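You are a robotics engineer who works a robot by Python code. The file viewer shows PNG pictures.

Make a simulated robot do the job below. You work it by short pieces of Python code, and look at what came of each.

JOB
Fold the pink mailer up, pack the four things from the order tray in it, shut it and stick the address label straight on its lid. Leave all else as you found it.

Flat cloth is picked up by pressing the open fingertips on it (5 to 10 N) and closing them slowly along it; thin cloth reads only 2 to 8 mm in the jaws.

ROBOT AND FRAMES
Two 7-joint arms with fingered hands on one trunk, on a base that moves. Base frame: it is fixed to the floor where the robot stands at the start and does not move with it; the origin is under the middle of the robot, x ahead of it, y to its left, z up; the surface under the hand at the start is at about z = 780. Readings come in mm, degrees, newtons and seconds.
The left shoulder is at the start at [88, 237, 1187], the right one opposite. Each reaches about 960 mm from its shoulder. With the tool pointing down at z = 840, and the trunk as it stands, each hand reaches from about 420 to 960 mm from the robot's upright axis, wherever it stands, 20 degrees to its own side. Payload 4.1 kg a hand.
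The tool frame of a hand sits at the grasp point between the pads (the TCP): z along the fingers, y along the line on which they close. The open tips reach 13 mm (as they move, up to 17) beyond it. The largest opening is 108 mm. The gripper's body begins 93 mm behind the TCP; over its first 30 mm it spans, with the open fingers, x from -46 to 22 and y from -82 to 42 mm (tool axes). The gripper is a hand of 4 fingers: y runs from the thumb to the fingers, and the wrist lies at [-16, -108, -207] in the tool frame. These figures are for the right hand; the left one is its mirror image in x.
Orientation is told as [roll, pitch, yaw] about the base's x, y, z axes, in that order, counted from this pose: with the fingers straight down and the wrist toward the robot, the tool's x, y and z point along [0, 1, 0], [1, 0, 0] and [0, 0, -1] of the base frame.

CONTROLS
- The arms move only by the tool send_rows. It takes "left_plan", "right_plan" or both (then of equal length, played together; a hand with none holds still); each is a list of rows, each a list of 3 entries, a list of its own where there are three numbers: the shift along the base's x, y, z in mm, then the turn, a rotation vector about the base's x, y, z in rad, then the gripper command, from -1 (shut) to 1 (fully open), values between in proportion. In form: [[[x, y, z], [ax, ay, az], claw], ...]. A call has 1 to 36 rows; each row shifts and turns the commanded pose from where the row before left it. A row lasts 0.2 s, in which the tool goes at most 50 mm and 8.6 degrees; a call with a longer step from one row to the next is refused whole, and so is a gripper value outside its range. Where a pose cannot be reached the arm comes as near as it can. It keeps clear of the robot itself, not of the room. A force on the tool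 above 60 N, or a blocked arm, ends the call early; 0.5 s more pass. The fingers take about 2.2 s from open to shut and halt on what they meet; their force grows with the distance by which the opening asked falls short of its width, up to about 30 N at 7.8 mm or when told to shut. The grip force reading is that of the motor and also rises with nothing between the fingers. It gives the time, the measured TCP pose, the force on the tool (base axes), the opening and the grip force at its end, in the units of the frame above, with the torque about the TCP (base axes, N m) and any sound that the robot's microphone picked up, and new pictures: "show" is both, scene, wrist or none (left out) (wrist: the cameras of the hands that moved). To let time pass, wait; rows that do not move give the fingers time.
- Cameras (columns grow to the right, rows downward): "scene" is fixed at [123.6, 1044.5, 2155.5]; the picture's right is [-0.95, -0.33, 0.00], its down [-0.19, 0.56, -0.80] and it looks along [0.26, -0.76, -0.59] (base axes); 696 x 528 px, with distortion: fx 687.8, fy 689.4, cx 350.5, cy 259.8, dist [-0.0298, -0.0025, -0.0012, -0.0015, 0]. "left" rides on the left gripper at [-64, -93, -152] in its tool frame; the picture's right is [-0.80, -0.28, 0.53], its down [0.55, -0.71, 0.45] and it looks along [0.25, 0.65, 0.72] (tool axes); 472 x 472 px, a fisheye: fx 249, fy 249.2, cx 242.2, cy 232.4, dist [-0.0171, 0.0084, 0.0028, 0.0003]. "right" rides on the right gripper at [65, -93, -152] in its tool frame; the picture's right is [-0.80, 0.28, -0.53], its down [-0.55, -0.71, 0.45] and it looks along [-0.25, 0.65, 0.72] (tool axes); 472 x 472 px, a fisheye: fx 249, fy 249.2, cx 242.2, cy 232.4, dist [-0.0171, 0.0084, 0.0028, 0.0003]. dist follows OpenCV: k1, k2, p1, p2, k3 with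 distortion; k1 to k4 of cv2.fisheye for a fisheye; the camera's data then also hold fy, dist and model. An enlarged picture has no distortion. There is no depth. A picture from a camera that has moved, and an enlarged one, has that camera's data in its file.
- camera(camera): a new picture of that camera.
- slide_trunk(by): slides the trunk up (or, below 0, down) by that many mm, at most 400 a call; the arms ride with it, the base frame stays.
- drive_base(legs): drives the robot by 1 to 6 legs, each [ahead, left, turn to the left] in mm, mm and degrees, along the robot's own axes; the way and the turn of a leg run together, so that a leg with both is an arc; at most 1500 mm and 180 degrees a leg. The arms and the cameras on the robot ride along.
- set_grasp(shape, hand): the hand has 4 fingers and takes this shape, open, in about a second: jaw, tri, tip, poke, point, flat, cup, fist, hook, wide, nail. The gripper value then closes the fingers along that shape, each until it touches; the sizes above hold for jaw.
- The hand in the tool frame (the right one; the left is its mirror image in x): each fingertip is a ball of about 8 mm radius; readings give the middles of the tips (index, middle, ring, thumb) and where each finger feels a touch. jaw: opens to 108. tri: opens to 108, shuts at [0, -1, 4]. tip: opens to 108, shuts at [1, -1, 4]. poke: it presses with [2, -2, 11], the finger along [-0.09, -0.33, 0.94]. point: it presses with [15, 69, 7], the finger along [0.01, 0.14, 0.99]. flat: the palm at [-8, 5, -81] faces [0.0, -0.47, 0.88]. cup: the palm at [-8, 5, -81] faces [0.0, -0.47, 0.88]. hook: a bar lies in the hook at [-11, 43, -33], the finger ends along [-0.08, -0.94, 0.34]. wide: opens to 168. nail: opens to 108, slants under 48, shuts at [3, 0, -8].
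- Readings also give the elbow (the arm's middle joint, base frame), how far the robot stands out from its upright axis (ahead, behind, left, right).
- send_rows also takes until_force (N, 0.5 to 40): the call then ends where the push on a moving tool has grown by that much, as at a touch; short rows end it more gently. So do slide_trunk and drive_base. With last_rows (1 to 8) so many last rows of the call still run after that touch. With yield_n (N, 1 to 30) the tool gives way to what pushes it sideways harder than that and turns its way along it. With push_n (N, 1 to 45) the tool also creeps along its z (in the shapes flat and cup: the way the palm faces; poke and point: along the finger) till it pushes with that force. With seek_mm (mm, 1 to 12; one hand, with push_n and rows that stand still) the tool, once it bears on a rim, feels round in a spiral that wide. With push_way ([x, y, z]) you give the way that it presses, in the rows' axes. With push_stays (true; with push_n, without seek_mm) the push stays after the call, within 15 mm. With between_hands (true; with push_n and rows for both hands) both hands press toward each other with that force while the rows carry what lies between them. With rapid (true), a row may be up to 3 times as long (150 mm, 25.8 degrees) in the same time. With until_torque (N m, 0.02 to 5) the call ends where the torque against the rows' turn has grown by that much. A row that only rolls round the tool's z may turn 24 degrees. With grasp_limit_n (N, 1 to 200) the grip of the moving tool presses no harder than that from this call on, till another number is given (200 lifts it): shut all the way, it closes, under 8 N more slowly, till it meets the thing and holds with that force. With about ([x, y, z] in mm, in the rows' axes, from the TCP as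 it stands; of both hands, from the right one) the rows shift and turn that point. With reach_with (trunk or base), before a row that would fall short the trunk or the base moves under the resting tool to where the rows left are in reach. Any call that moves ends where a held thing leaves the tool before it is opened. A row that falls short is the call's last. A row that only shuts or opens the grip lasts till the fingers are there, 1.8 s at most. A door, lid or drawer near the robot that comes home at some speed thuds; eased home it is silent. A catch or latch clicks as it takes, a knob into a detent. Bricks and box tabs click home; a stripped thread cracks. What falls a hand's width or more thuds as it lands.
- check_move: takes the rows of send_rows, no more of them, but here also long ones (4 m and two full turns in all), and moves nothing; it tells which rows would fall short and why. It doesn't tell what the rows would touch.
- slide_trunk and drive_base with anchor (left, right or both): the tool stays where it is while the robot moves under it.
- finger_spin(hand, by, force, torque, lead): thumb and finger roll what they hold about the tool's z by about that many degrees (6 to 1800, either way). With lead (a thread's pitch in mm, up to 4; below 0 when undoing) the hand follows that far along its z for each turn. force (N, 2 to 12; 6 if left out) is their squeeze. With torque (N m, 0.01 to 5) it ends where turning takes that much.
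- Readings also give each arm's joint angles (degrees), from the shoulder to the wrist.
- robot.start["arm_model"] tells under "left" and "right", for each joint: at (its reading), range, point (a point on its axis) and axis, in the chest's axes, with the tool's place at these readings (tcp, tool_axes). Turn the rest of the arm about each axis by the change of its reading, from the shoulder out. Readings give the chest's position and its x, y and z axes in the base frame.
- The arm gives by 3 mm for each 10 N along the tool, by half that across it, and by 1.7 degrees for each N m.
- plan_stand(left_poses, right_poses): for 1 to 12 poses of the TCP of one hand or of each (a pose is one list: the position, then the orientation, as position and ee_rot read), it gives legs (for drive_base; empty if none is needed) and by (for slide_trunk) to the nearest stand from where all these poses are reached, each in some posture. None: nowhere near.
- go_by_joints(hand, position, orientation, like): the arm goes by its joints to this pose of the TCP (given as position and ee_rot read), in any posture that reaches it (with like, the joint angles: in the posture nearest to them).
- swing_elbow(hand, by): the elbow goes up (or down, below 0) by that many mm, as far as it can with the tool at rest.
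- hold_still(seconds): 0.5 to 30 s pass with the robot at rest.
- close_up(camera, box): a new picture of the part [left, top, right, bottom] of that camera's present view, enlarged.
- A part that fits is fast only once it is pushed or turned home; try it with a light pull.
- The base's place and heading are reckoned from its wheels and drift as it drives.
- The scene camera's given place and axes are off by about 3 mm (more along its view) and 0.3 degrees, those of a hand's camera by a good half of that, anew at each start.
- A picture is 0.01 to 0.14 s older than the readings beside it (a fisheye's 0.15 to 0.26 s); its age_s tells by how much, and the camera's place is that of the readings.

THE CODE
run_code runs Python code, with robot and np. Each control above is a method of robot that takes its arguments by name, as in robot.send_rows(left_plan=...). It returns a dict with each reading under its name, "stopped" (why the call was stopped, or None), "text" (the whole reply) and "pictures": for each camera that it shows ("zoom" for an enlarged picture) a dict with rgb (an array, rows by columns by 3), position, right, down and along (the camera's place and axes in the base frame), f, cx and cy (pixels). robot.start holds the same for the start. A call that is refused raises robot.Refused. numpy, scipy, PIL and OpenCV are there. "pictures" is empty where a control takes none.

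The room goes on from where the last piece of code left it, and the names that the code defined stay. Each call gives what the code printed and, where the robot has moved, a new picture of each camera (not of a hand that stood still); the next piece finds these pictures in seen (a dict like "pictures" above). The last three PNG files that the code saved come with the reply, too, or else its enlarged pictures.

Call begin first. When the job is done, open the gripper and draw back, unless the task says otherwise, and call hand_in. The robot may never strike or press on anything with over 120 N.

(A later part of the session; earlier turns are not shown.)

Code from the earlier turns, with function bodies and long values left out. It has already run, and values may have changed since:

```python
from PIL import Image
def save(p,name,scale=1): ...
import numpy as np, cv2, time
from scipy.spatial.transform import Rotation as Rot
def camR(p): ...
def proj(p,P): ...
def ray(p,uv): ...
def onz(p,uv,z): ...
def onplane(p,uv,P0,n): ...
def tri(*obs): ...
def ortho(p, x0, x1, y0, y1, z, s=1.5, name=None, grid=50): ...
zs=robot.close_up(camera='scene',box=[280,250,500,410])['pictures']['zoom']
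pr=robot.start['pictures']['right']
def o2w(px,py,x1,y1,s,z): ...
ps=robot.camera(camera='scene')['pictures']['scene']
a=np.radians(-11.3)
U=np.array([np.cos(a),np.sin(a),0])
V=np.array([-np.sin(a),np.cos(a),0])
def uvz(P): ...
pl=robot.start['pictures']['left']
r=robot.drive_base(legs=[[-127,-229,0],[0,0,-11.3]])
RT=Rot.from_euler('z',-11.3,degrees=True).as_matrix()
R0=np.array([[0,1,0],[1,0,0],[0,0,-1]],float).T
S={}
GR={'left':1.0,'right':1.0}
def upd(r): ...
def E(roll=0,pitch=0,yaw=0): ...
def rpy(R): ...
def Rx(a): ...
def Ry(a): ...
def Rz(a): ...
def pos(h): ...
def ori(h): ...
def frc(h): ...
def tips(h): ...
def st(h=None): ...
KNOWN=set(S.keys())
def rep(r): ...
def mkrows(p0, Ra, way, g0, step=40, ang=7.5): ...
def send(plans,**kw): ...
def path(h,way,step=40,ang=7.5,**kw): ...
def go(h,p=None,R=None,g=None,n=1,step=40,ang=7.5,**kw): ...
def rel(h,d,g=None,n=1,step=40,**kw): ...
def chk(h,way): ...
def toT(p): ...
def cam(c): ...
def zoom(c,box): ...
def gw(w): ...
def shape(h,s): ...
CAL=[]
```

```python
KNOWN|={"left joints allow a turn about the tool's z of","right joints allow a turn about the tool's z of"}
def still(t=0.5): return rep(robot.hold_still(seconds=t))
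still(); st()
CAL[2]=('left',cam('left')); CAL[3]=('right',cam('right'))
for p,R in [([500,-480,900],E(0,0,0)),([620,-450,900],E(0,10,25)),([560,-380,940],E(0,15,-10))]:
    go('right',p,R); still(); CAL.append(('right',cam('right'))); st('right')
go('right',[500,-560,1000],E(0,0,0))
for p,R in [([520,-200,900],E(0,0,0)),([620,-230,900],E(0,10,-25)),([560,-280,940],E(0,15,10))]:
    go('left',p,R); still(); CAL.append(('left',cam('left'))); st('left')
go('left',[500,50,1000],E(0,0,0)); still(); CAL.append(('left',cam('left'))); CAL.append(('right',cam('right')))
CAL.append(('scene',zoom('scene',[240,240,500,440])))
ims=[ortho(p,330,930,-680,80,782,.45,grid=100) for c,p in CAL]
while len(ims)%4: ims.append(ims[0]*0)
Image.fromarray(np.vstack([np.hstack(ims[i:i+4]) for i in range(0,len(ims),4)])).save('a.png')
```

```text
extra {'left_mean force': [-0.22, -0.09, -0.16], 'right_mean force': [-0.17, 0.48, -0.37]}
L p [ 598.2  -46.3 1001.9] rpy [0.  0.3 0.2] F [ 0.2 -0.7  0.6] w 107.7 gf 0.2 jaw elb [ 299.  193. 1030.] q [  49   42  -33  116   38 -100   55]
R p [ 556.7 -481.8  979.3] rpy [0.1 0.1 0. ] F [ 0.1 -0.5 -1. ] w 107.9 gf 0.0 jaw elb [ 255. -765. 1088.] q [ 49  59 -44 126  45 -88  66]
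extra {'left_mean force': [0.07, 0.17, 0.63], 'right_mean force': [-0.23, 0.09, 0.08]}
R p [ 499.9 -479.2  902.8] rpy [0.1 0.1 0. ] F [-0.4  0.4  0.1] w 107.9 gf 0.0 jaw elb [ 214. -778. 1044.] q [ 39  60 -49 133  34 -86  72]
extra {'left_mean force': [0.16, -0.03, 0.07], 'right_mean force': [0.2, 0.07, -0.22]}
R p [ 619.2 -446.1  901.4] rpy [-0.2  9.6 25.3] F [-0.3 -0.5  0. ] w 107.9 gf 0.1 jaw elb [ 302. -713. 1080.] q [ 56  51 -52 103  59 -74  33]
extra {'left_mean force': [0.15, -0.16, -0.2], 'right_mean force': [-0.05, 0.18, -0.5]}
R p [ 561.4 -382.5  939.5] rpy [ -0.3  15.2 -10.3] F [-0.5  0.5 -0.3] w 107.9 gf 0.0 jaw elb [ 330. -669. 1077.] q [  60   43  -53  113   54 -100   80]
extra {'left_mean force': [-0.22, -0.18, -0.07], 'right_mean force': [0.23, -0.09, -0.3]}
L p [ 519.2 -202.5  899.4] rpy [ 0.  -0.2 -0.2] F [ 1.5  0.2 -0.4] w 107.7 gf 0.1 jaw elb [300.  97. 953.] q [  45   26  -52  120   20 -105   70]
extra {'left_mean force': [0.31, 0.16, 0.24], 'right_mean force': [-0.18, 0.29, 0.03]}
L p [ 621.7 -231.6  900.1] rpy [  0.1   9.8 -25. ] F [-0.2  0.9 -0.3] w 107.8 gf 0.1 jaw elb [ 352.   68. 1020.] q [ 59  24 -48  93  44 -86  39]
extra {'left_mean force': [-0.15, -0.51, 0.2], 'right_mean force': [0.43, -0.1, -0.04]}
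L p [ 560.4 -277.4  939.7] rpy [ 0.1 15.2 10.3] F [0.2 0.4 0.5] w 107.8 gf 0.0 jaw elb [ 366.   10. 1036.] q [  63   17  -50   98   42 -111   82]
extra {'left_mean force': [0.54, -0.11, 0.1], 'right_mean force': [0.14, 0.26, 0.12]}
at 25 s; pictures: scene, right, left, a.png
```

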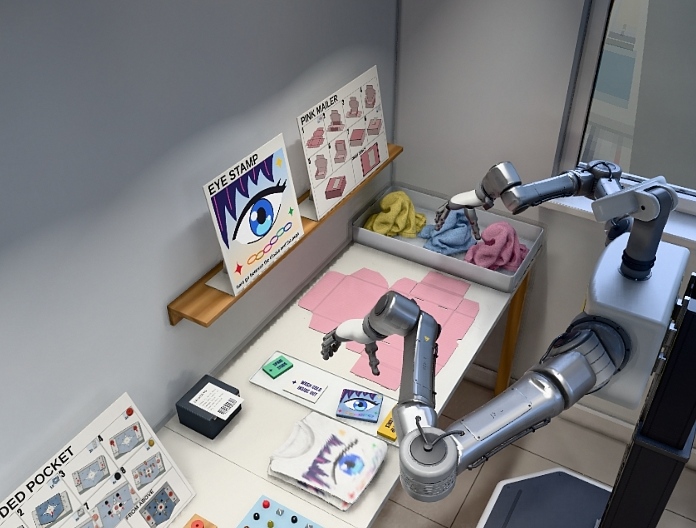

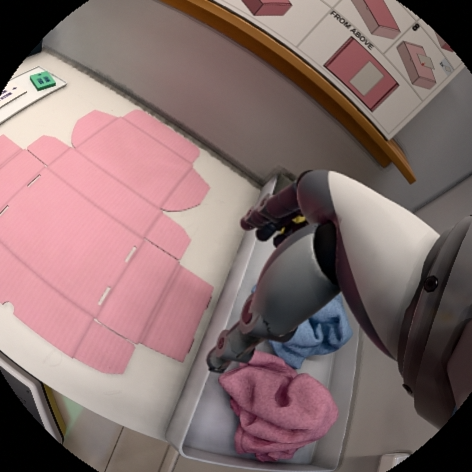

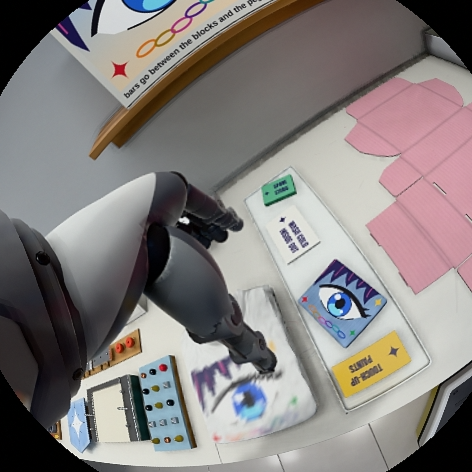

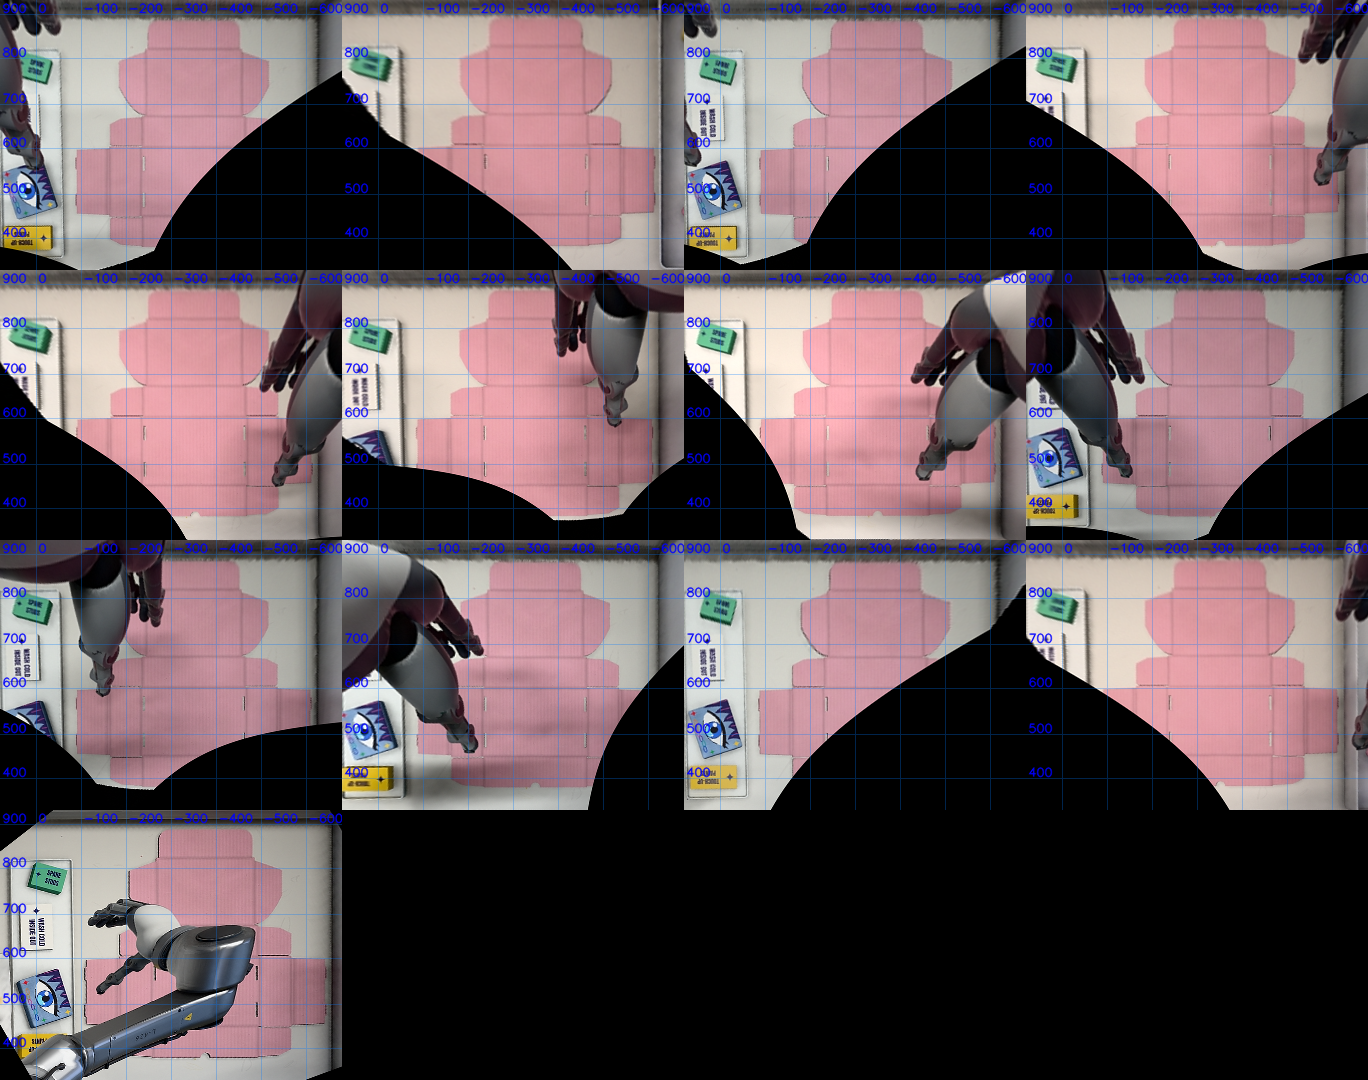

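```python
KNOWN|={'left_mean force','right_mean force'}
from scipy.optimize import least_squares
CAL.append(('scene',toT(zs)))
def pink(im):
    f=im.astype(np.float32); return np.clip(((f[...,0]-f[...,1])/(f[...,0]+1)-0.08)/0.16,0,1)
KP=[(600,-90),(455,-90),(600,-612),(455,-612),(665,-175),(665,-525),(390,-175),(390,-525),(880,-255),(880,-445),(815,-245),(815,-455),(672,-235),(672,-465),(385,-350),(600,-165),(450,-165),(600,-535),(450,-535),(795,-185),(795,-515)]
COR={'left':np.zeros(6),'right':np.zeros(6),'scene':np.zeros(6)}
def fix(c,p,x=None,base=None):
    x=COR[c] if x is None else x
    B=camR(p) if base is None else base   # axes of the camera itself
    Rc=Rot.from_rotvec(B.T@np.radians(x[:3])).as_matrix()
    q=dict(p)
    for k in ['right','down','along']: q[k]=Rc@p[k]
    q['position']=p['position']+B.T@x[3:]
    return q
def patch(p,k,z,h=22): return ortho(p,k[0]-h,k[0]+h,k[1]-h,k[1]+h,z,2,grid=0)
COR['scene']=np.array([0.35,0,0,0,0,0.])
zb=782
for it in range(3):
    obs=[]
    for j,k in enumerate(KP):
        P=[(i,patch(fix(c,p),k,zb)) for i,(c,p) in enumerate(CAL)]
        P=[(i,pink(im)) for i,im in P if (im.max(2)<90).mean()<0.02 and 0.1<pink(im).mean()<0.9]
        if len(P)<3: continue
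        ref=np.median([m for i,m in P],0).astype(np.float32)
        for i,m in P:
            try:
                cc,W=cv2.findTransformECC(ref,m,np.eye(2,3,dtype=np.float32),cv2.MOTION_TRANSLATION,(3,80,1e-5),None,9)
            except Exception as e: continue
            if cc>0.96:
                c,p=CAL[i]; obs.append((i,j,proj(fix(c,p),[k[0]-W[1,2]/2,k[1]-W[0,2]/2,zb])))
    def res(x):
        C={'left':x[0:6],'right':x[6:12],'scene':x[12:18]}; z=x[18]; K=x[19:].reshape(-1,2)
        F=[fix(c,p,C[c]) for c,p in CAL]
        out=[(onz(F[i],uv,z)[:2]-K[j]) for i,j,uv in obs]
        return np.concatenate(out+[x[0:3]/.2,x[3:6]/2,x[6:9]/.2,x[9:12]/2,x[12:15]/.4,x[15:18]/6,(K-np.array(KP)).ravel()*.01])
    x0=np.concatenate([COR['left'],COR['right'],COR['scene'],[zb],np.ravel(KP)])
    s=least_squares(res,x0,loss='soft_l1'); x=s.x
    COR={'left':x[0:6],'right':x[6:12],'scene':x[12:18]}; zb=x[18]
    rr=s.fun[:2*len(obs)].reshape(-1,2)
    print(len(obs),COR,zb,np.sqrt((rr**2).mean()))
for i in range(len(CAL)):
    m=[n for n,o in enumerate(obs) if o[0]==i]; print(i,CAL[i][0],len(m),rr[m].mean(0) if m else '')
ims=np.array([ortho(fix(c,p),330,930,-680,80,zb,1.6,grid=0) for c,p in CAL[3:10]]).astype(float)
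ims[ims.max(-1)<110]=np.nan
mos=np.nan_to_num(np.nanmedian(ims,0)).astype(np.uint8)
def drawgrid(im,x1,y1,s,grid=50):
    im=im.copy()
    for x in np.arange(np.floor(x1/grid)*grid,x1-im.shape[0]/s,-grid):
        r_=int(round((x1-x)*s)); im[r_:r_+1,::4]=(0,80,255); cv2.putText(im,str(int(x)),(2,r_-2),0,.4,(0,0,255),1,cv2.LINE_AA)
    for y in np.arange(np.floor(y1/grid)*grid,y1-im.shape[1]/s,-grid):
        c=int(round((y1-y)*s)); im[::4,c:c+1]=(0,80,255); cv2.putText(im,str(int(y)),(c+2,12),0,.4,(0,0,255),1,cv2.LINE_AA)
    return im
Image.fromarray(drawgrid(mos,930,80,1.6)).save('a.png')
```

```text
129 {'left': array([ 0.17,  0.04, -0.27, -1.78,  2.08, -4.64]), 'right': array([-0.16, -0.01, -0.31,  0.46,  0.18, -5.49]), 'scene': array([ 0.4 ,  1.38, -0.03,  2.41, -1.73, -0.09])} 783.3868806318228 1.1339339405481716
128 {'left': array([ 0.19,  0.06, -0.26, -1.92,  2.16, -4.67]), 'right': array([-0.16, -0.02, -0.3 ,  0.53,  0.3 , -5.32]), 'scene': array([ 0.,  0.,  0.,  0., -0.,  0.])} 783.4323124439301 1.1376455417042495
135 {'left': array([ 0.18,  0.07, -0.25, -1.85,  2.05, -4.44]), 'right': array([-0.16, -0.03, -0.29,  0.4 ,  0.3 , -4.89]), 'scene': array([-0.37, -0.26, -0.05, -0.63, -0.08, -6.85])} 783.302046895148 1.1123905998560266
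0 left 11 [ 0.37 -1.66]
1 right 12 [ 0.57 -0.22]
2 left 10 [-0.34 -1.21]
3 right 13 [ 1.28 -0.58]
4 right 12 [-1.07 -0.67]
5 right 8 [0.29 1.69]
6 right 12 [-0.02  1.04]
7 left 11 [ 1.43 -0.16]
8 left 8 [0.12 0.69]
9 left 9 [-1.38  1.67]
10 left 10 [-0.48  0.75]
11 right 12 [-1.44 -0.12]
12 scene 4 [-0.09  0.12]
13 scene 3 [ 0.07 -0.2 ]
code9:47: RuntimeWarning: All-NaN slice encountered
  mos=np.nan_to_num(np.nanmedian(ims,0)).astype(np.uint8)
at 25 s; pictures: a.png
```

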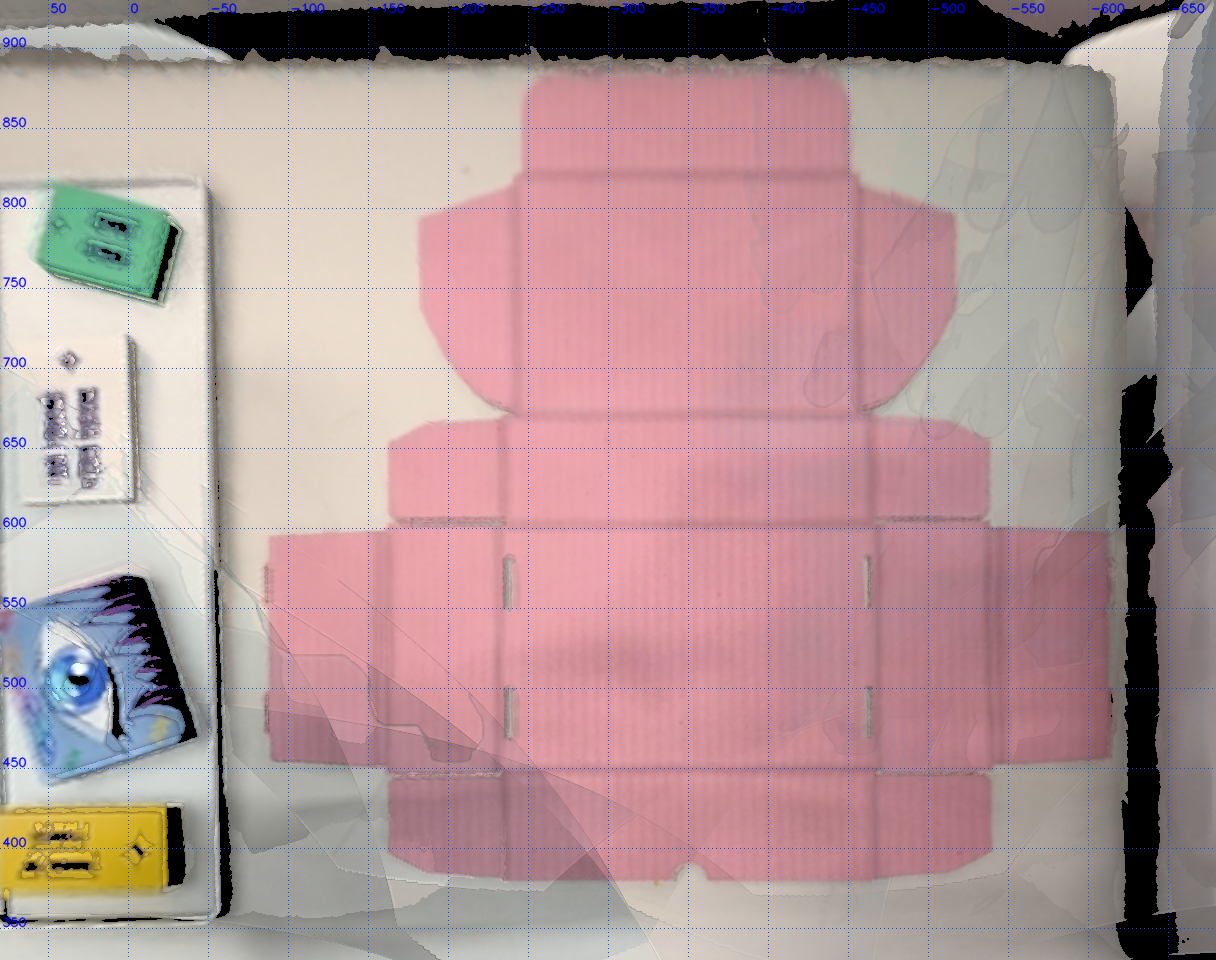

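```python
_cam,_zoom=cam,zoom
LASTB={}
def cam(c):
    p=_cam(c); LASTB[c]=camR(p); return fix(c,p)
def zoom(c,box):
    if c not in LASTB or c!='scene': LASTB[c]=camR(_cam(c))
    return fix(c,_zoom(c,box),base=LASTB[c])
def look(c,P,half,name=None,scale=1):
    p=cam(c); uv=proj(p,P); d=np.linalg.norm(np.array(P)-p['position']); h=max(8,p['f']*half/d)
    H,W=p['rgb'].shape[:2]; ar=W/H
    b=[uv[0]-h*ar,uv[1]-h,uv[0]+h*ar,uv[1]+h]; b=[max(0,b[0]),max(0,b[1]),min(W,b[2]),min(H,b[3])]
    z=zoom(c,b)
    if name: save(z,name,scale)
    return z
def upright(p,P,half,n=500,up=(0,0,1)):
    # virtual upright pinhole view of picture p, aimed at P
    d=np.array(P,float)-p['position']; D=np.linalg.norm(d); d/=D
    r_=np.cross(d,up); r_/=np.linalg.norm(r_); dn=np.cross(d,r_)
    f=n/2*D/half; g=(np.arange(n)-n/2)/f; X,Y=np.meshgrid(g,g)
    uv=proj(p,p['position']+100*(d+X[...,None]*r_+Y[...,None]*dn)).astype(np.float32)
    return dict(rgb=cv2.remap(p['rgb'],uv[...,0],uv[...,1],cv2.INTER_CUBIC),position=p['position'],right=r_,down=dn,along=d,f=f,cx=n/2,cy=n/2)
def view(c,P,half,name=None,n=600,up=(0,0,1)):
    z=upright(look(c,P,half*1.35),P,half,n,up)
    if name: save(z,name)
    return z
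go('right',[520,-470,950],E(0,0,0))
print(chk('left',[([560,-170,940],E(0,-25,-65))]))
go('left',[560,-170,940],E(0,-25,-65)); st()
HS={}
for s_ in ['jaw','poke','point','flat','nail','hook']:
    shape('right',s_); HS[s_]=view('left',pos('right')+[0,0,60],150,n=440); print(s_,S['right_fingertips'],S['right_gripper_width'])
ims=[v['rgb'] for v in HS.values()]
Image.fromarray(np.vstack([np.hstack(ims[:3]),np.hstack(ims[3:])])).save('a.png')
print(HS['jaw']['position'])
```

```text
every row is in reach
left fingertips at the last pose, as now bent (base frame): [[521.0, -337.0, 963.0], [540.0, -333.0, 963.0], [557.0, -327.0, 967.0], [510.0, -225.0, 913.0]]
L p [ 559.5 -175.2  940.2] rpy [  0.1 -25.2 -65.3] F [-0.5 -0.1 -0.5] w 107.8 gf 0.1 jaw elb [ 268.  260. 1078.] q [ 51  57 -56 116  74 -30  -1]
R p [ 519.6 -469.5  950.2] rpy [-0.1 -0.1  0.1] F [-0.2 -0.   0.4] w 107.9 gf 0.0 jaw elb [ 243. -774. 1077.] q [ 46  60 -48 132  40 -89  72]
jaw [[8.5, 61.6, 4.0], [-10.0, 61.8, 4.3], [-28.5, 61.7, -0.2], [-6.6, -61.4, 2.1]] 107.9
poke [[2.6, 4.2, 5.9], [-10.2, -3.7, -46.1], [-27.0, -7.6, -56.1], [6.1, -0.7, -41.2]] 0.0
point [[14.9, 69.1, -0.6], [-11.1, -8.1, -54.2], [-26.8, -9.9, -65.5], [11.3, 35.8, -28.3]] 0.0
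flat [[12.7, 104.1, -26.0], [-12.0, 106.0, -12.8], [-34.6, 101.3, -20.4], [14.8, 53.0, -29.5]] 0.0
nail [[0.9, 62.7, 2.8], [-9.9, -3.8, -45.9], [-27.2, -7.8, -57.4], [-6.8, -56.1, 3.0]] 100.2
hook [[9.3, 49.8, -11.8], [-10.4, 43.7, -9.3], [-30.7, 34.9, -16.2], [11.8, 42.6, -19.3]] 40.0
[ 437.    -62.34 1040.03]
at 36 s; pictures: scene, right, left, a.png
```

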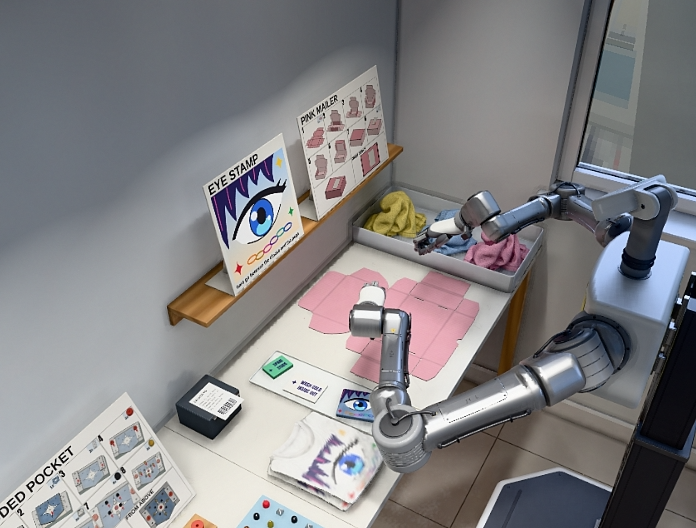

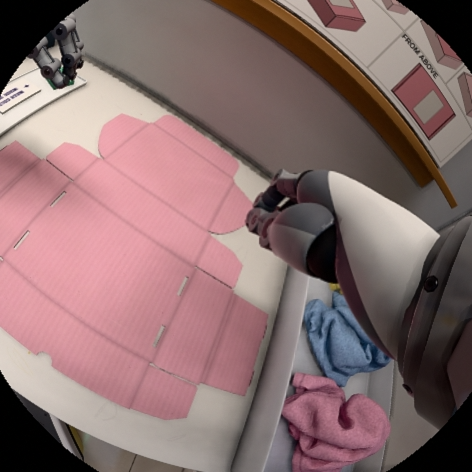

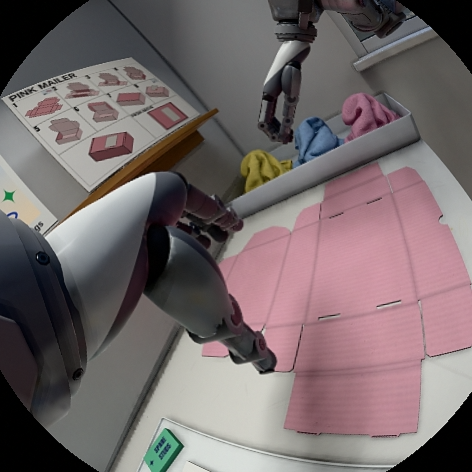

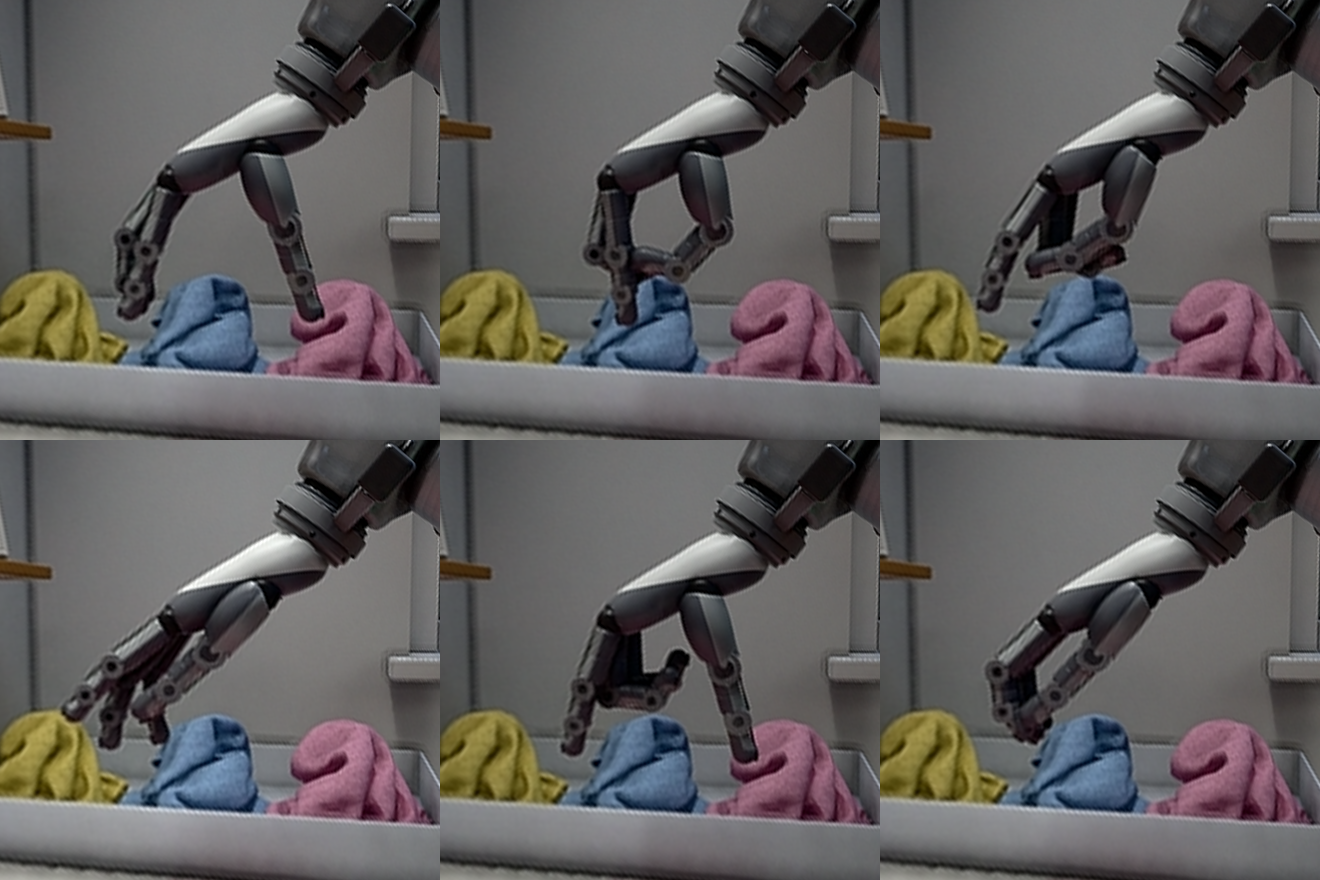

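```python
go('right',[560,-420,900],E(0,0,0))
def grip(h,g,n=1,**kw): return send({h:[[[0,0,0],[0,0,0],float(g)] for i in range(n)]},**kw)
ims=[]
for s_,gs in [('nail',[-0.2,-0.6,-1]),('jaw',[-0.6,-1]),('point',[None])]:
    shape('right',s_)
    for g in gs:
        if g is not None: grip('right',g,2)
        still(); ims.append(view('left',pos('right')+[0 if g else 40,0,35],70,n=440)['rgb']); print(s_,g,S['right_fingertips'],S['right_gripper_width'])
Image.fromarray(np.vstack([np.hstack(ims[:3]),np.hstack(ims[3:])])).save('a.png')
view('left',[520,-120,782],90,'b.png',800)
```

```text
nail -0.2 [[0.2, 28.9, -8.0], [-9.6, -4.2, -50.5], [-26.8, -8.4, -60.0], [-0.7, -31.1, -9.0]] 42.7
nail -0.6 [[2.0, 18.3, -6.9], [-8.6, -3.1, -51.0], [-26.8, -8.4, -60.0], [0.3, -19.4, -9.0]] 21.8
nail -1 [[4.2, 2.2, -7.9], [-9.3, -3.8, -60.7], [-27.3, -5.7, -69.8], [2.4, -5.7, -10.1]] 0.1
jaw -0.6 [[8.2, 17.9, 3.8], [-10.1, 19.3, 3.9], [-26.6, 18.7, 0.9], [-1.2, -19.2, 3.2]] 22.7
jaw -1 [[12.1, 3.8, 4.3], [-10.8, -4.2, 1.1], [-27.1, 4.4, 0.3], [3.3, -0.1, 0.1]] 0.2
point None [[14.9, 68.1, -0.4], [-10.3, -7.4, -61.3], [-26.8, -9.9, -67.3], [11.2, 33.7, -28.4]] 103.7
at 54 s; pictures: scene, right, a.png, b.png
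```

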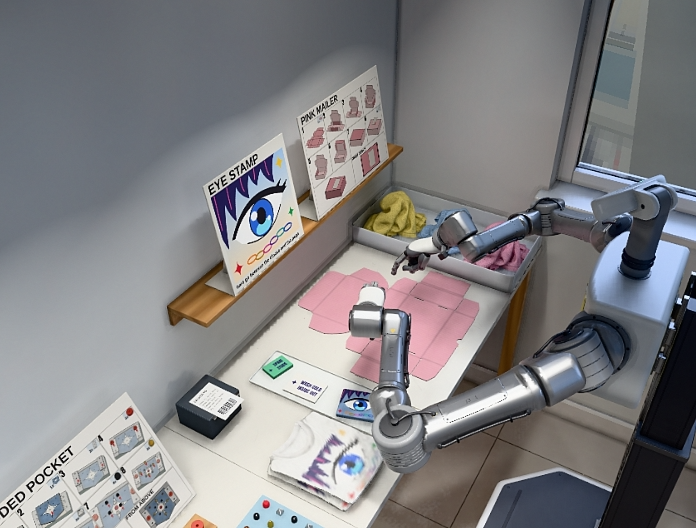

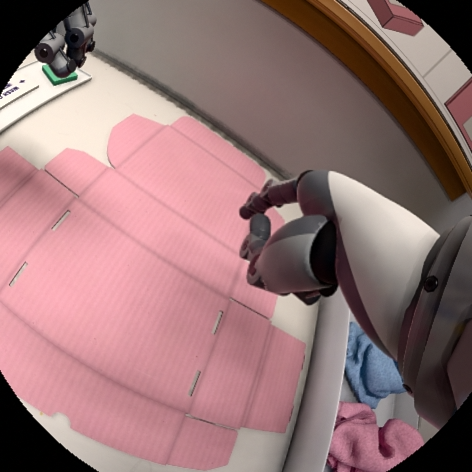

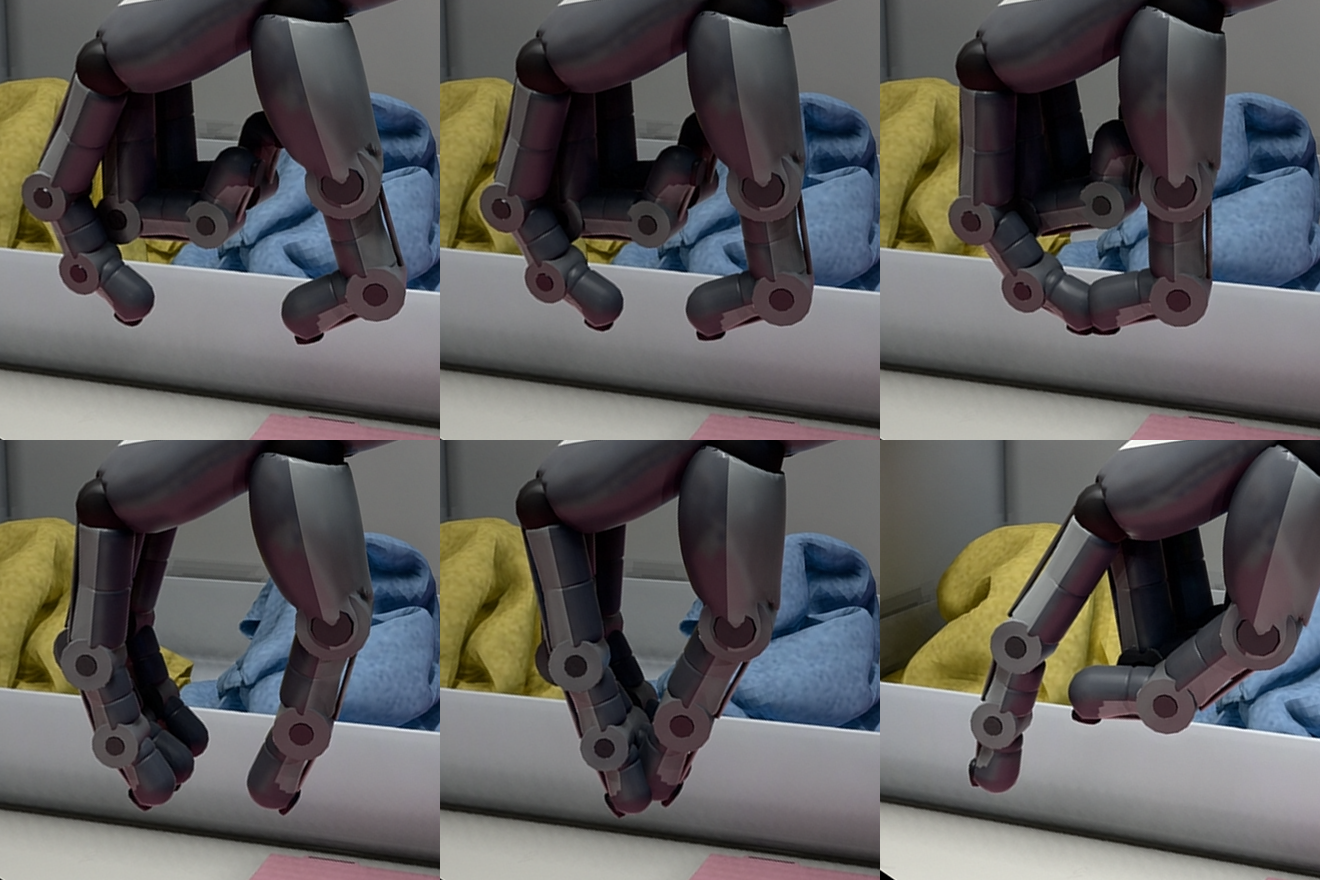

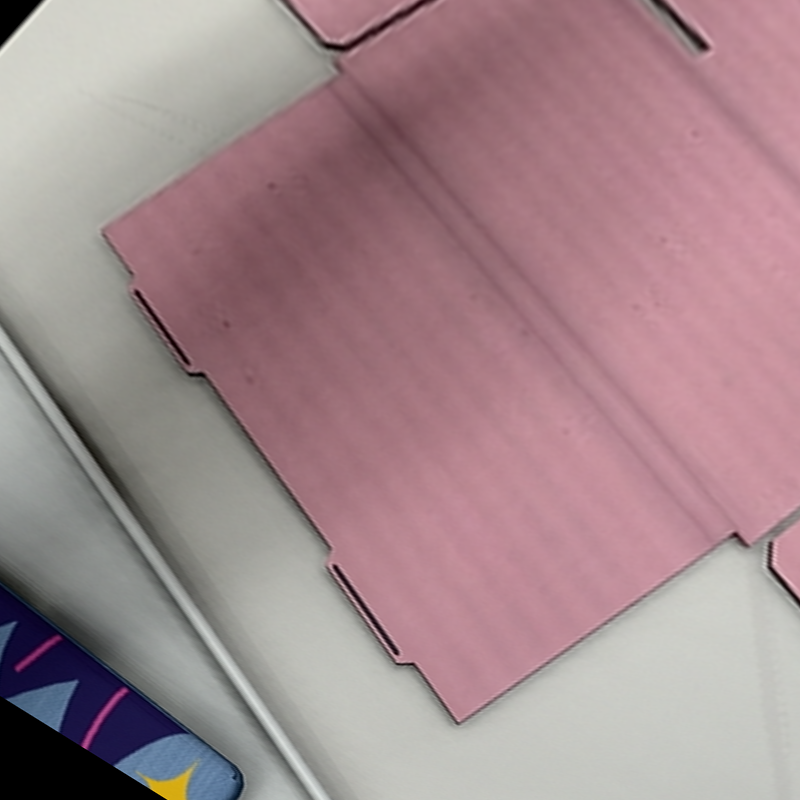

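```python
shape('right','poke'); shape('left','poke')
go('left',[560,-120,900],E(0,0,0))
def meanF(h,t=0.5):
    still(t); return RT.T@np.array(S[h+'_mean force'])
def touch(h,d,F=2,step=3,**kw):
    d=np.array(d,float); n=int(np.ceil(np.linalg.norm(d)/step)); 
    return send({h:[[list(map(float,RT@d/n)),[0,0,0],GR[h]] for i in range(n)]},until_force=F,**kw)
for h,pts in [('left',[(700,-110),(520,-290)]),('right',[(520,-410),(400,-580)])]:
    for u,v in pts:
        go(h,[u,v,830],E(0,0,0)); go(h,[u,v,803],E(0,0,0)); touch(h,[0,0,-22],2,1.5); F=meanF(h); print(h,pos(h),F,tips(h)[0],S[h+'_fingertips'][0])
        rel(h,[0,0,40])
    if h=='left': go(h,[520,-150,880])
print(S['text'])
```

```text
STOPPED: stopped in row 12 (left hand): the force on the tool changed by as much as was asked; the commanded pose now lies on the row's line, as far along as the tool got
extra {'left_touch': [[-6.4, 2.8, 12.3], None, None, None], 'stopped in row 12 (left hand)': "the force on the tool changed by as much as was asked; the commanded pose now lies on the row's line, as far along as the tool got"}
extra {'left_touch': [[-5.2, 4.0, 11.1], None, None, None]}
left [ 702.45 -110.4   791.8 ] [-0.1  -0.16  1.04] [ 702.95 -112.9   788.8 ] [-2.5, 0.5, 3.0]
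STOPPED: stopped in row 7 (left hand): the force on the tool changed by as much as was asked; the commanded pose now lies on the row's line, as far along as the tool got
extra {'left_touch': [[-4.7, 4.0, 12.6], None, None, None], 'stopped in row 7 (left hand)': "the force on the tool changed by as much as was asked; the commanded pose now lies on the row's line, as far along as the tool got"}
extra {'left_touch': [[-5.9, 4.3, 11.7], None, None, None]}
left [ 518.95 -286.77  795.6 ] [-0.05  0.86  1.29] [ 520.02 -290.27  792.68] [-3.5, 1.1, 2.9]
STOPPED: stopped in row 8 (right hand): the force on the tool changed by as much as was asked; the commanded pose now lies on the row's line, as far along as the tool got
extra {'stopped in row 8 (right hand)': "the force on the tool changed by as much as was asked; the commanded pose now lies on the row's line, as far along as the tool got"}
right [ 521.87 -409.58  795.  ] [0.44 0.23 0.36] [ 522.39 -406.88  792.41] [2.7, 0.5, 2.6]
STOPPED: stopped in row 9 (right hand): the force on the tool changed by as much as was asked; the commanded pose now lies on the row's line, as far along as the tool got
extra {'stopped in row 9 (right hand)': "the force on the tool changed by as much as was asked; the commanded pose now lies on the row's line, as far along as the tool got"}
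extra {'right_touch': [[5.9, 4.2, 12.0], None, None, None]}
right [ 400.64 -580.65  791.9 ] [-0.27  0.06  0.37] [ 400.34 -577.77  788.19] [2.9, -0.3, 3.7]
time: 85.1
left_position: [475.2, -247.8, 879.9]
left_ee_rot: [0.2, 0.2, -11.5]
left_contact_force: [0.2, -0.4, 0.6]
left_wrist_torque: [-0.03, 0.02, 0.01]
left_gripper_width: 0.3
left_grip_force: 0.0
left_shape: poke
left_fingertips: [[-1.8, 0.3, 3.0], [10.5, -3.9, -50.1], [26.3, -8.3, -60.3], [-6.1, -3.6, -44.2]]
left_joint angles: [42.8, 35.0, -53.2, 123.4, 22.2, -98.9, 71.6]
left_elbow: [305.9, 99.6, 966.4]
right_position: [279.2, -647.8, 831.2]
right_ee_rot: [-0.1, 0.0, -11.3]
right_contact_force: [0.5, 0.5, 0.0]
right_wrist_torque: [0.01, -0.02, 0.0]
right_gripper_width: 0.0
right_grip_force: 0.0
right_shape: poke
right_fingertips: [[2.0, -0.5, 3.1], [-8.9, -3.5, -51.2], [-27.6, -7.4, -59.0], [6.4, -2.7, -44.5]]
right_joint angles: [14.3, 78.6, -48.5, 139.1, 19.1, -63.7, 76.3]
right_elbow: [-93.3, -847.7, 1091.9]
right joints allow a turn about the tool's z of: [90.0, -50.0]
trunk travel left (down, up): [-687.0, 253.0]
robot x, y, heading: [-121.8, -226.3, -11.5]
stands out: [635.0, 289.0, 478.0, 679.0]
chest position: [-117.3, -229.1, 1180.0]
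chest axes: [[0.9809, -0.1944, -0.003], [0.1945, 0.9809, 0.0008], [0.0028, -0.0014, 1.0]]
at 85 s; pictures: scene, right, left
```

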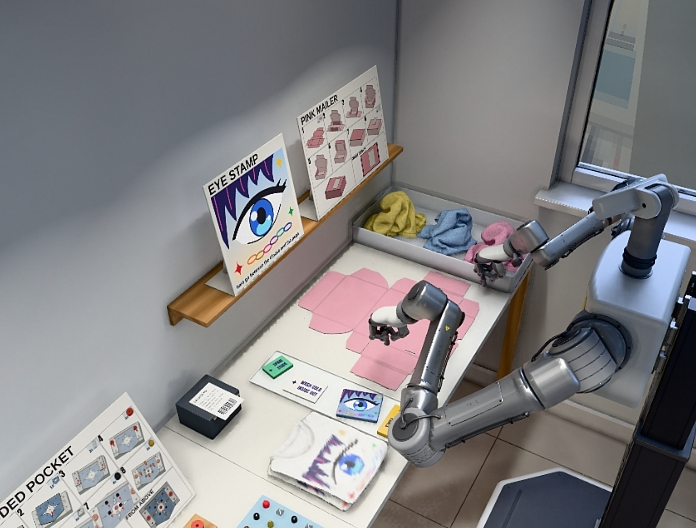

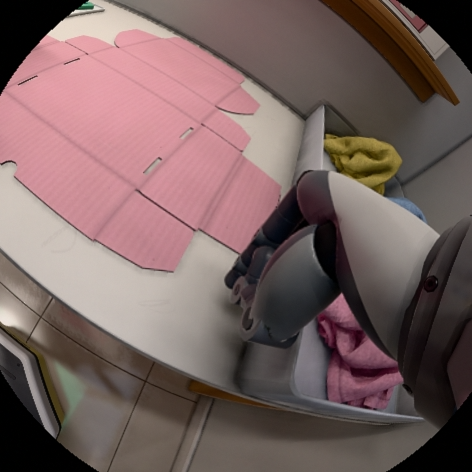

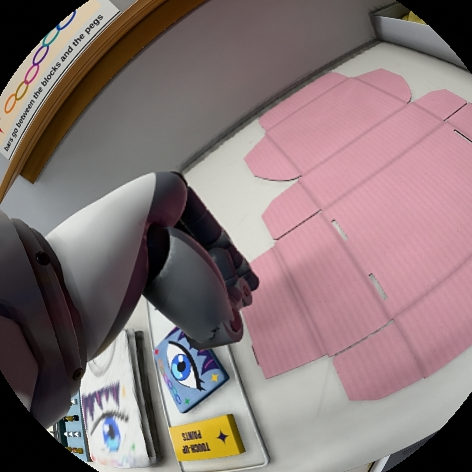

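```python
def rep(r):
    for h in ['left','right']: S.pop(h+'_touch',None)
    upd(r)
    ex={k:v for k,v in r.items() if k not in KNOWN and k!='pictures' and not k.startswith('stopped in') and not k.endswith('_touch')}
    if r.get('stopped') and not (QUIET and 'as much as was asked' in r['stopped']): print('STOPPED:',r['stopped'][:200])
    if ex: print('extra',ex)
    L=[l for l in r['text'].split('\n') if l.split(':')[0] not in r]
    if L: print('txt',L)
    return r
QUIET=True
def tch(h):
    t=S.get(h+'_touch'); 
    return None if t is None else {n:(pos(h)+ori(h)@np.array(x)).round(1).tolist() for n,x in zip('IMRT',t) if x is not None}
def at(P,R,pt): return np.array(P,float)-R@np.array(pt,float)
def gox(h,p,R=None,**kw):
    r=go(h,p,R,**kw)
    if not r['stopped'] and np.linalg.norm(pos(h)-p)>0.8: r=go(h,p,R)
    return r
for v in (-880,-920,-980): print('sill',v,onplane(cam('scene'),(537,196),[0,v,0],[0,1,0]))
go('right',[420,-440,870],E(0,-8,0)); shape('right','nail'); grip('right',-0.2,2); still()
print(S['right_fingertips'])
go('left',[545,-280,840],E(0,0,-75)); gox('left',[545,-280,800]); touch('left',[0,0,-15],7,1.5); print(meanF('left'),tch('left')); st()
R=E(0,-8,0); TH=np.array(S['right_fingertips'][3])
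gox('right',at([364,-410,800],R,TH),R); touch('right',[0,0,-16],2,1.5); print(meanF('right'),tch('right'),tips('right')); st('right')
view('left',[385,-410,790],60,'a.png'); view('right',[385,-410,790],60,'b.png')
```

```text
sill -880 [ 360.48 -880.   1000.44]
sill -920 [ 369.71 -920.    976.46]
sill -980 [ 383.55 -980.    940.49]
[[0.0, 28.5, -8.1], [-8.9, -3.5, -51.2], [-27.0, -7.5, -61.1], [-0.7, -30.2, -9.5]]
[0.48 0.22 2.11] {'I': [540.0, -286.3, 783.3]}
L p [ 545.5 -282.2  794. ] rpy [  0.1  -0.3 -75.1] F [1.6 0.6 2.3] w 0.3 gf 0.1 poke elb [ 330.  110. 1009.] q [ 55  30 -63  97  65 -55  -5]
R p [ 419.8 -441.6  870.7] rpy [ 0.4 -7.9 -0.3] F [-1.1  0.6  0. ] w 43.8 gf 0.2 nail elb [ 175. -771.  985.] q [ 28  56 -59 144   8 -91  80]
[ 0.09 -0.18  0.02] None [[ 425.26 -408.85  797.29]
 [ 387.62 -417.88  835.53]
 [ 382.37 -435.99  844.81]
 [ 366.94 -409.86  790.51]]
R p [ 398.2 -409.   785.3] rpy [-0.1 -8.   0.3] F [-0.8  0.3 -0.4] w 43.8 gf 0.0 nail elb [ 144. -739.  934.] q [ 22  48 -68 135  -8 -87  81]
at 102 s; pictures: scene, right, left, a.png, b.png
```

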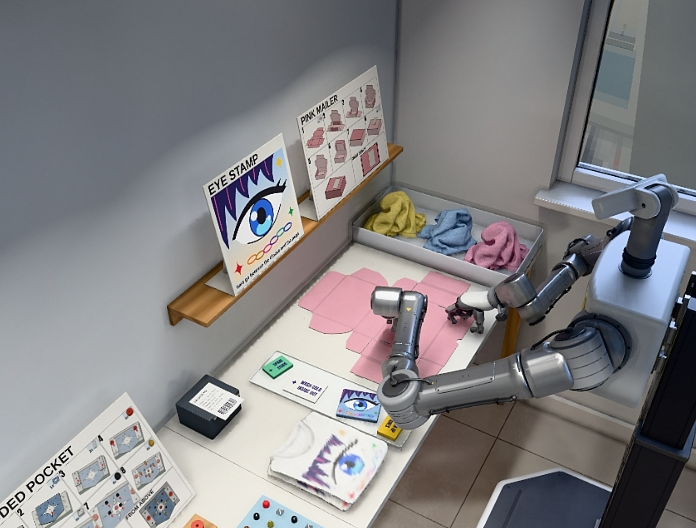

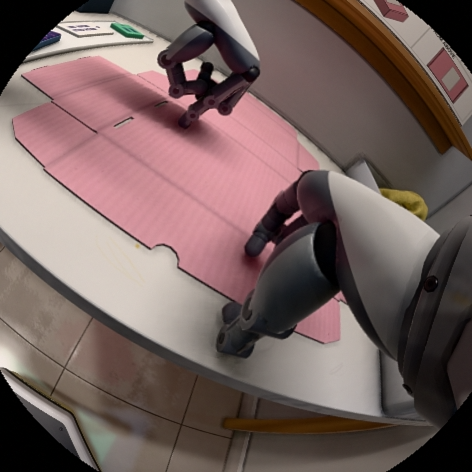

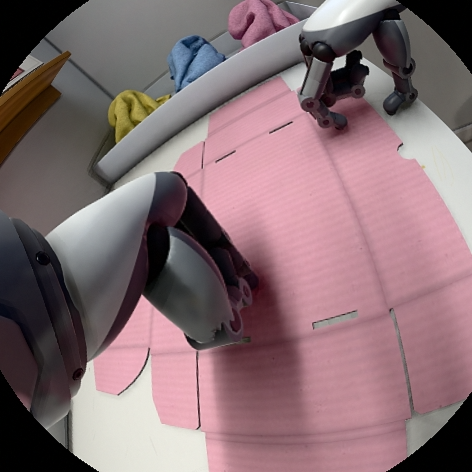

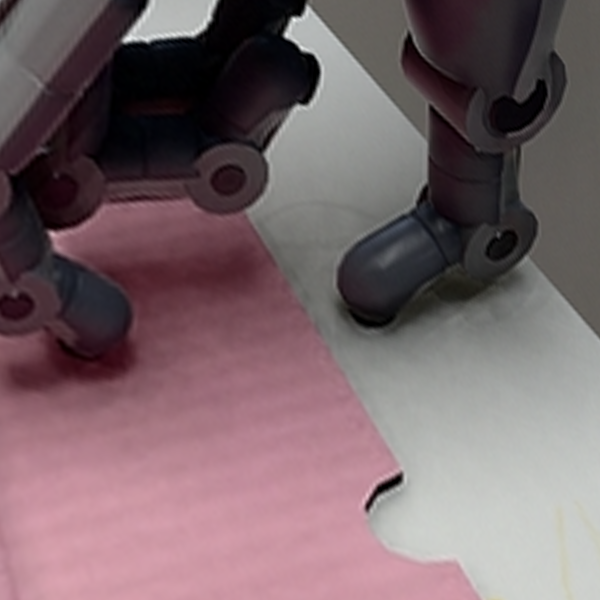

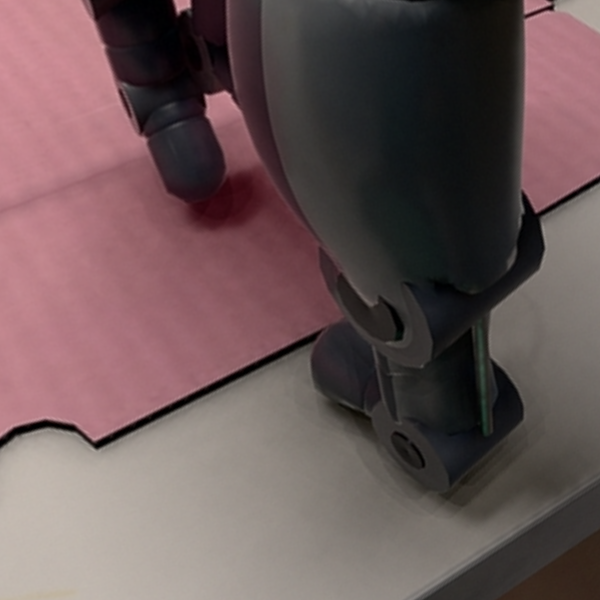

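```python
def mv(h,d,n=1,rot=None,**kw):
    rv=[0,0,0] if rot is None else list(map(float,RT@np.radians(rot)/n))
    return send({h:[[list(map(float,RT@np.array(d,float)/n)),rv,GR[h]] for i in range(n)]},**kw)
mv('left',[0,0,-3],2); print(meanF('left'),pos('left'))
mv('right',[0,0,-1.5],2); print(meanF('right'),tips('right')[3],tch('right'))
for i in range(6):
    mv('right',[3,0,0],2); print(meanF('right'),tips('right')[3],tch('right'))
    if abs(frc('right')[0])>6: break
view('left',[385,-410,790],50,'a.png')
```

```text
[ 0.47 -1.79  7.77] [ 544.04 -281.66  794.6 ]
[-0.04 -0.55  2.36] [ 366.78 -410.1   788.23] {'T': [371.0, -405.3, 780.2]}
[-1.59 -0.3   4.66] [ 368.13 -410.1   789.08] {'T': [373.1, -406.0, 779.7]}
[-1.39 -0.57  4.06] [ 369.87 -408.6   789.02] {'T': [375.2, -403.7, 778.7]}
[0.03 0.28 1.67] [ 374.69 -409.46  788.12] {'T': [380.1, -404.1, 780.3]}
[-1.54  0.56  4.17] [ 374.53 -410.85  788.23] {'T': [380.2, -406.6, 780.1]}
[-5.59 -0.26  6.97] [ 375.53 -411.02  789.57] {'T': [381.5, -410.0, 781.3]}
at 112 s; pictures: scene, right, a.png
```

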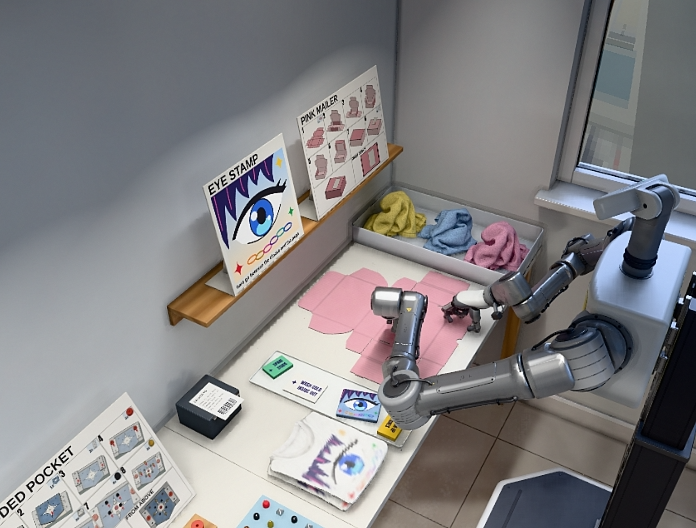

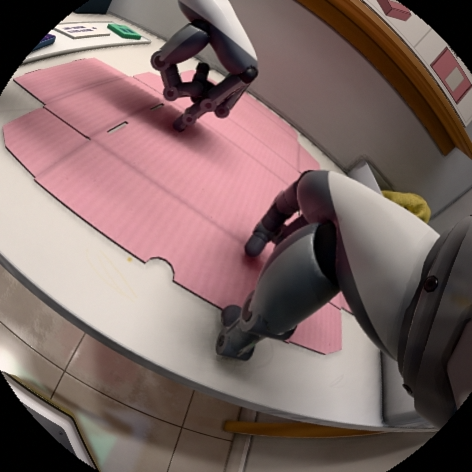

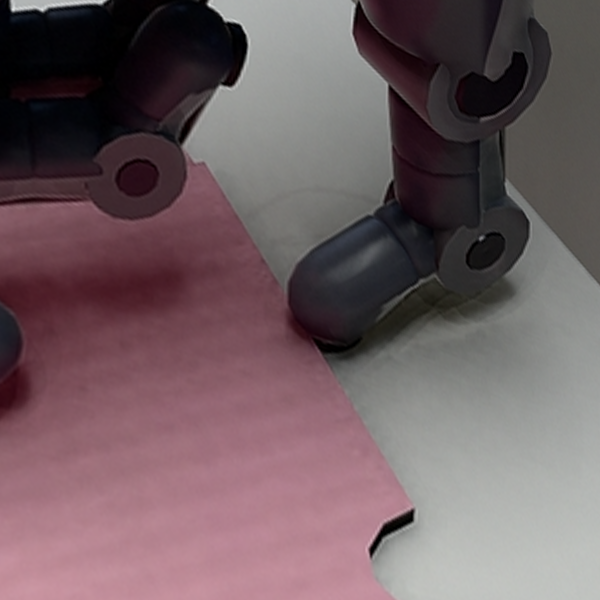

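```python
for i in range(4):
    mv('right',[0.5,0,3],2); print(meanF('right'),tips('right')[3],tch('right'))
view('left',[385,-410,790],50,'a.png')
```

```text
[-4.09 -1.41  1.55] [ 380.74 -411.54  789.65] {'T': [386.3, -413.9, 781.3]}
[-0.06  0.09 -0.05] [ 380.91 -410.19  792.57] None
[ 0.15 -0.05 -0.26] [ 382.42 -409.58  795.67] None
[0.01 0.29 0.04] [ 382.46 -409.78  799.77] None
at 117 s; pictures: scene, right, a.png
```

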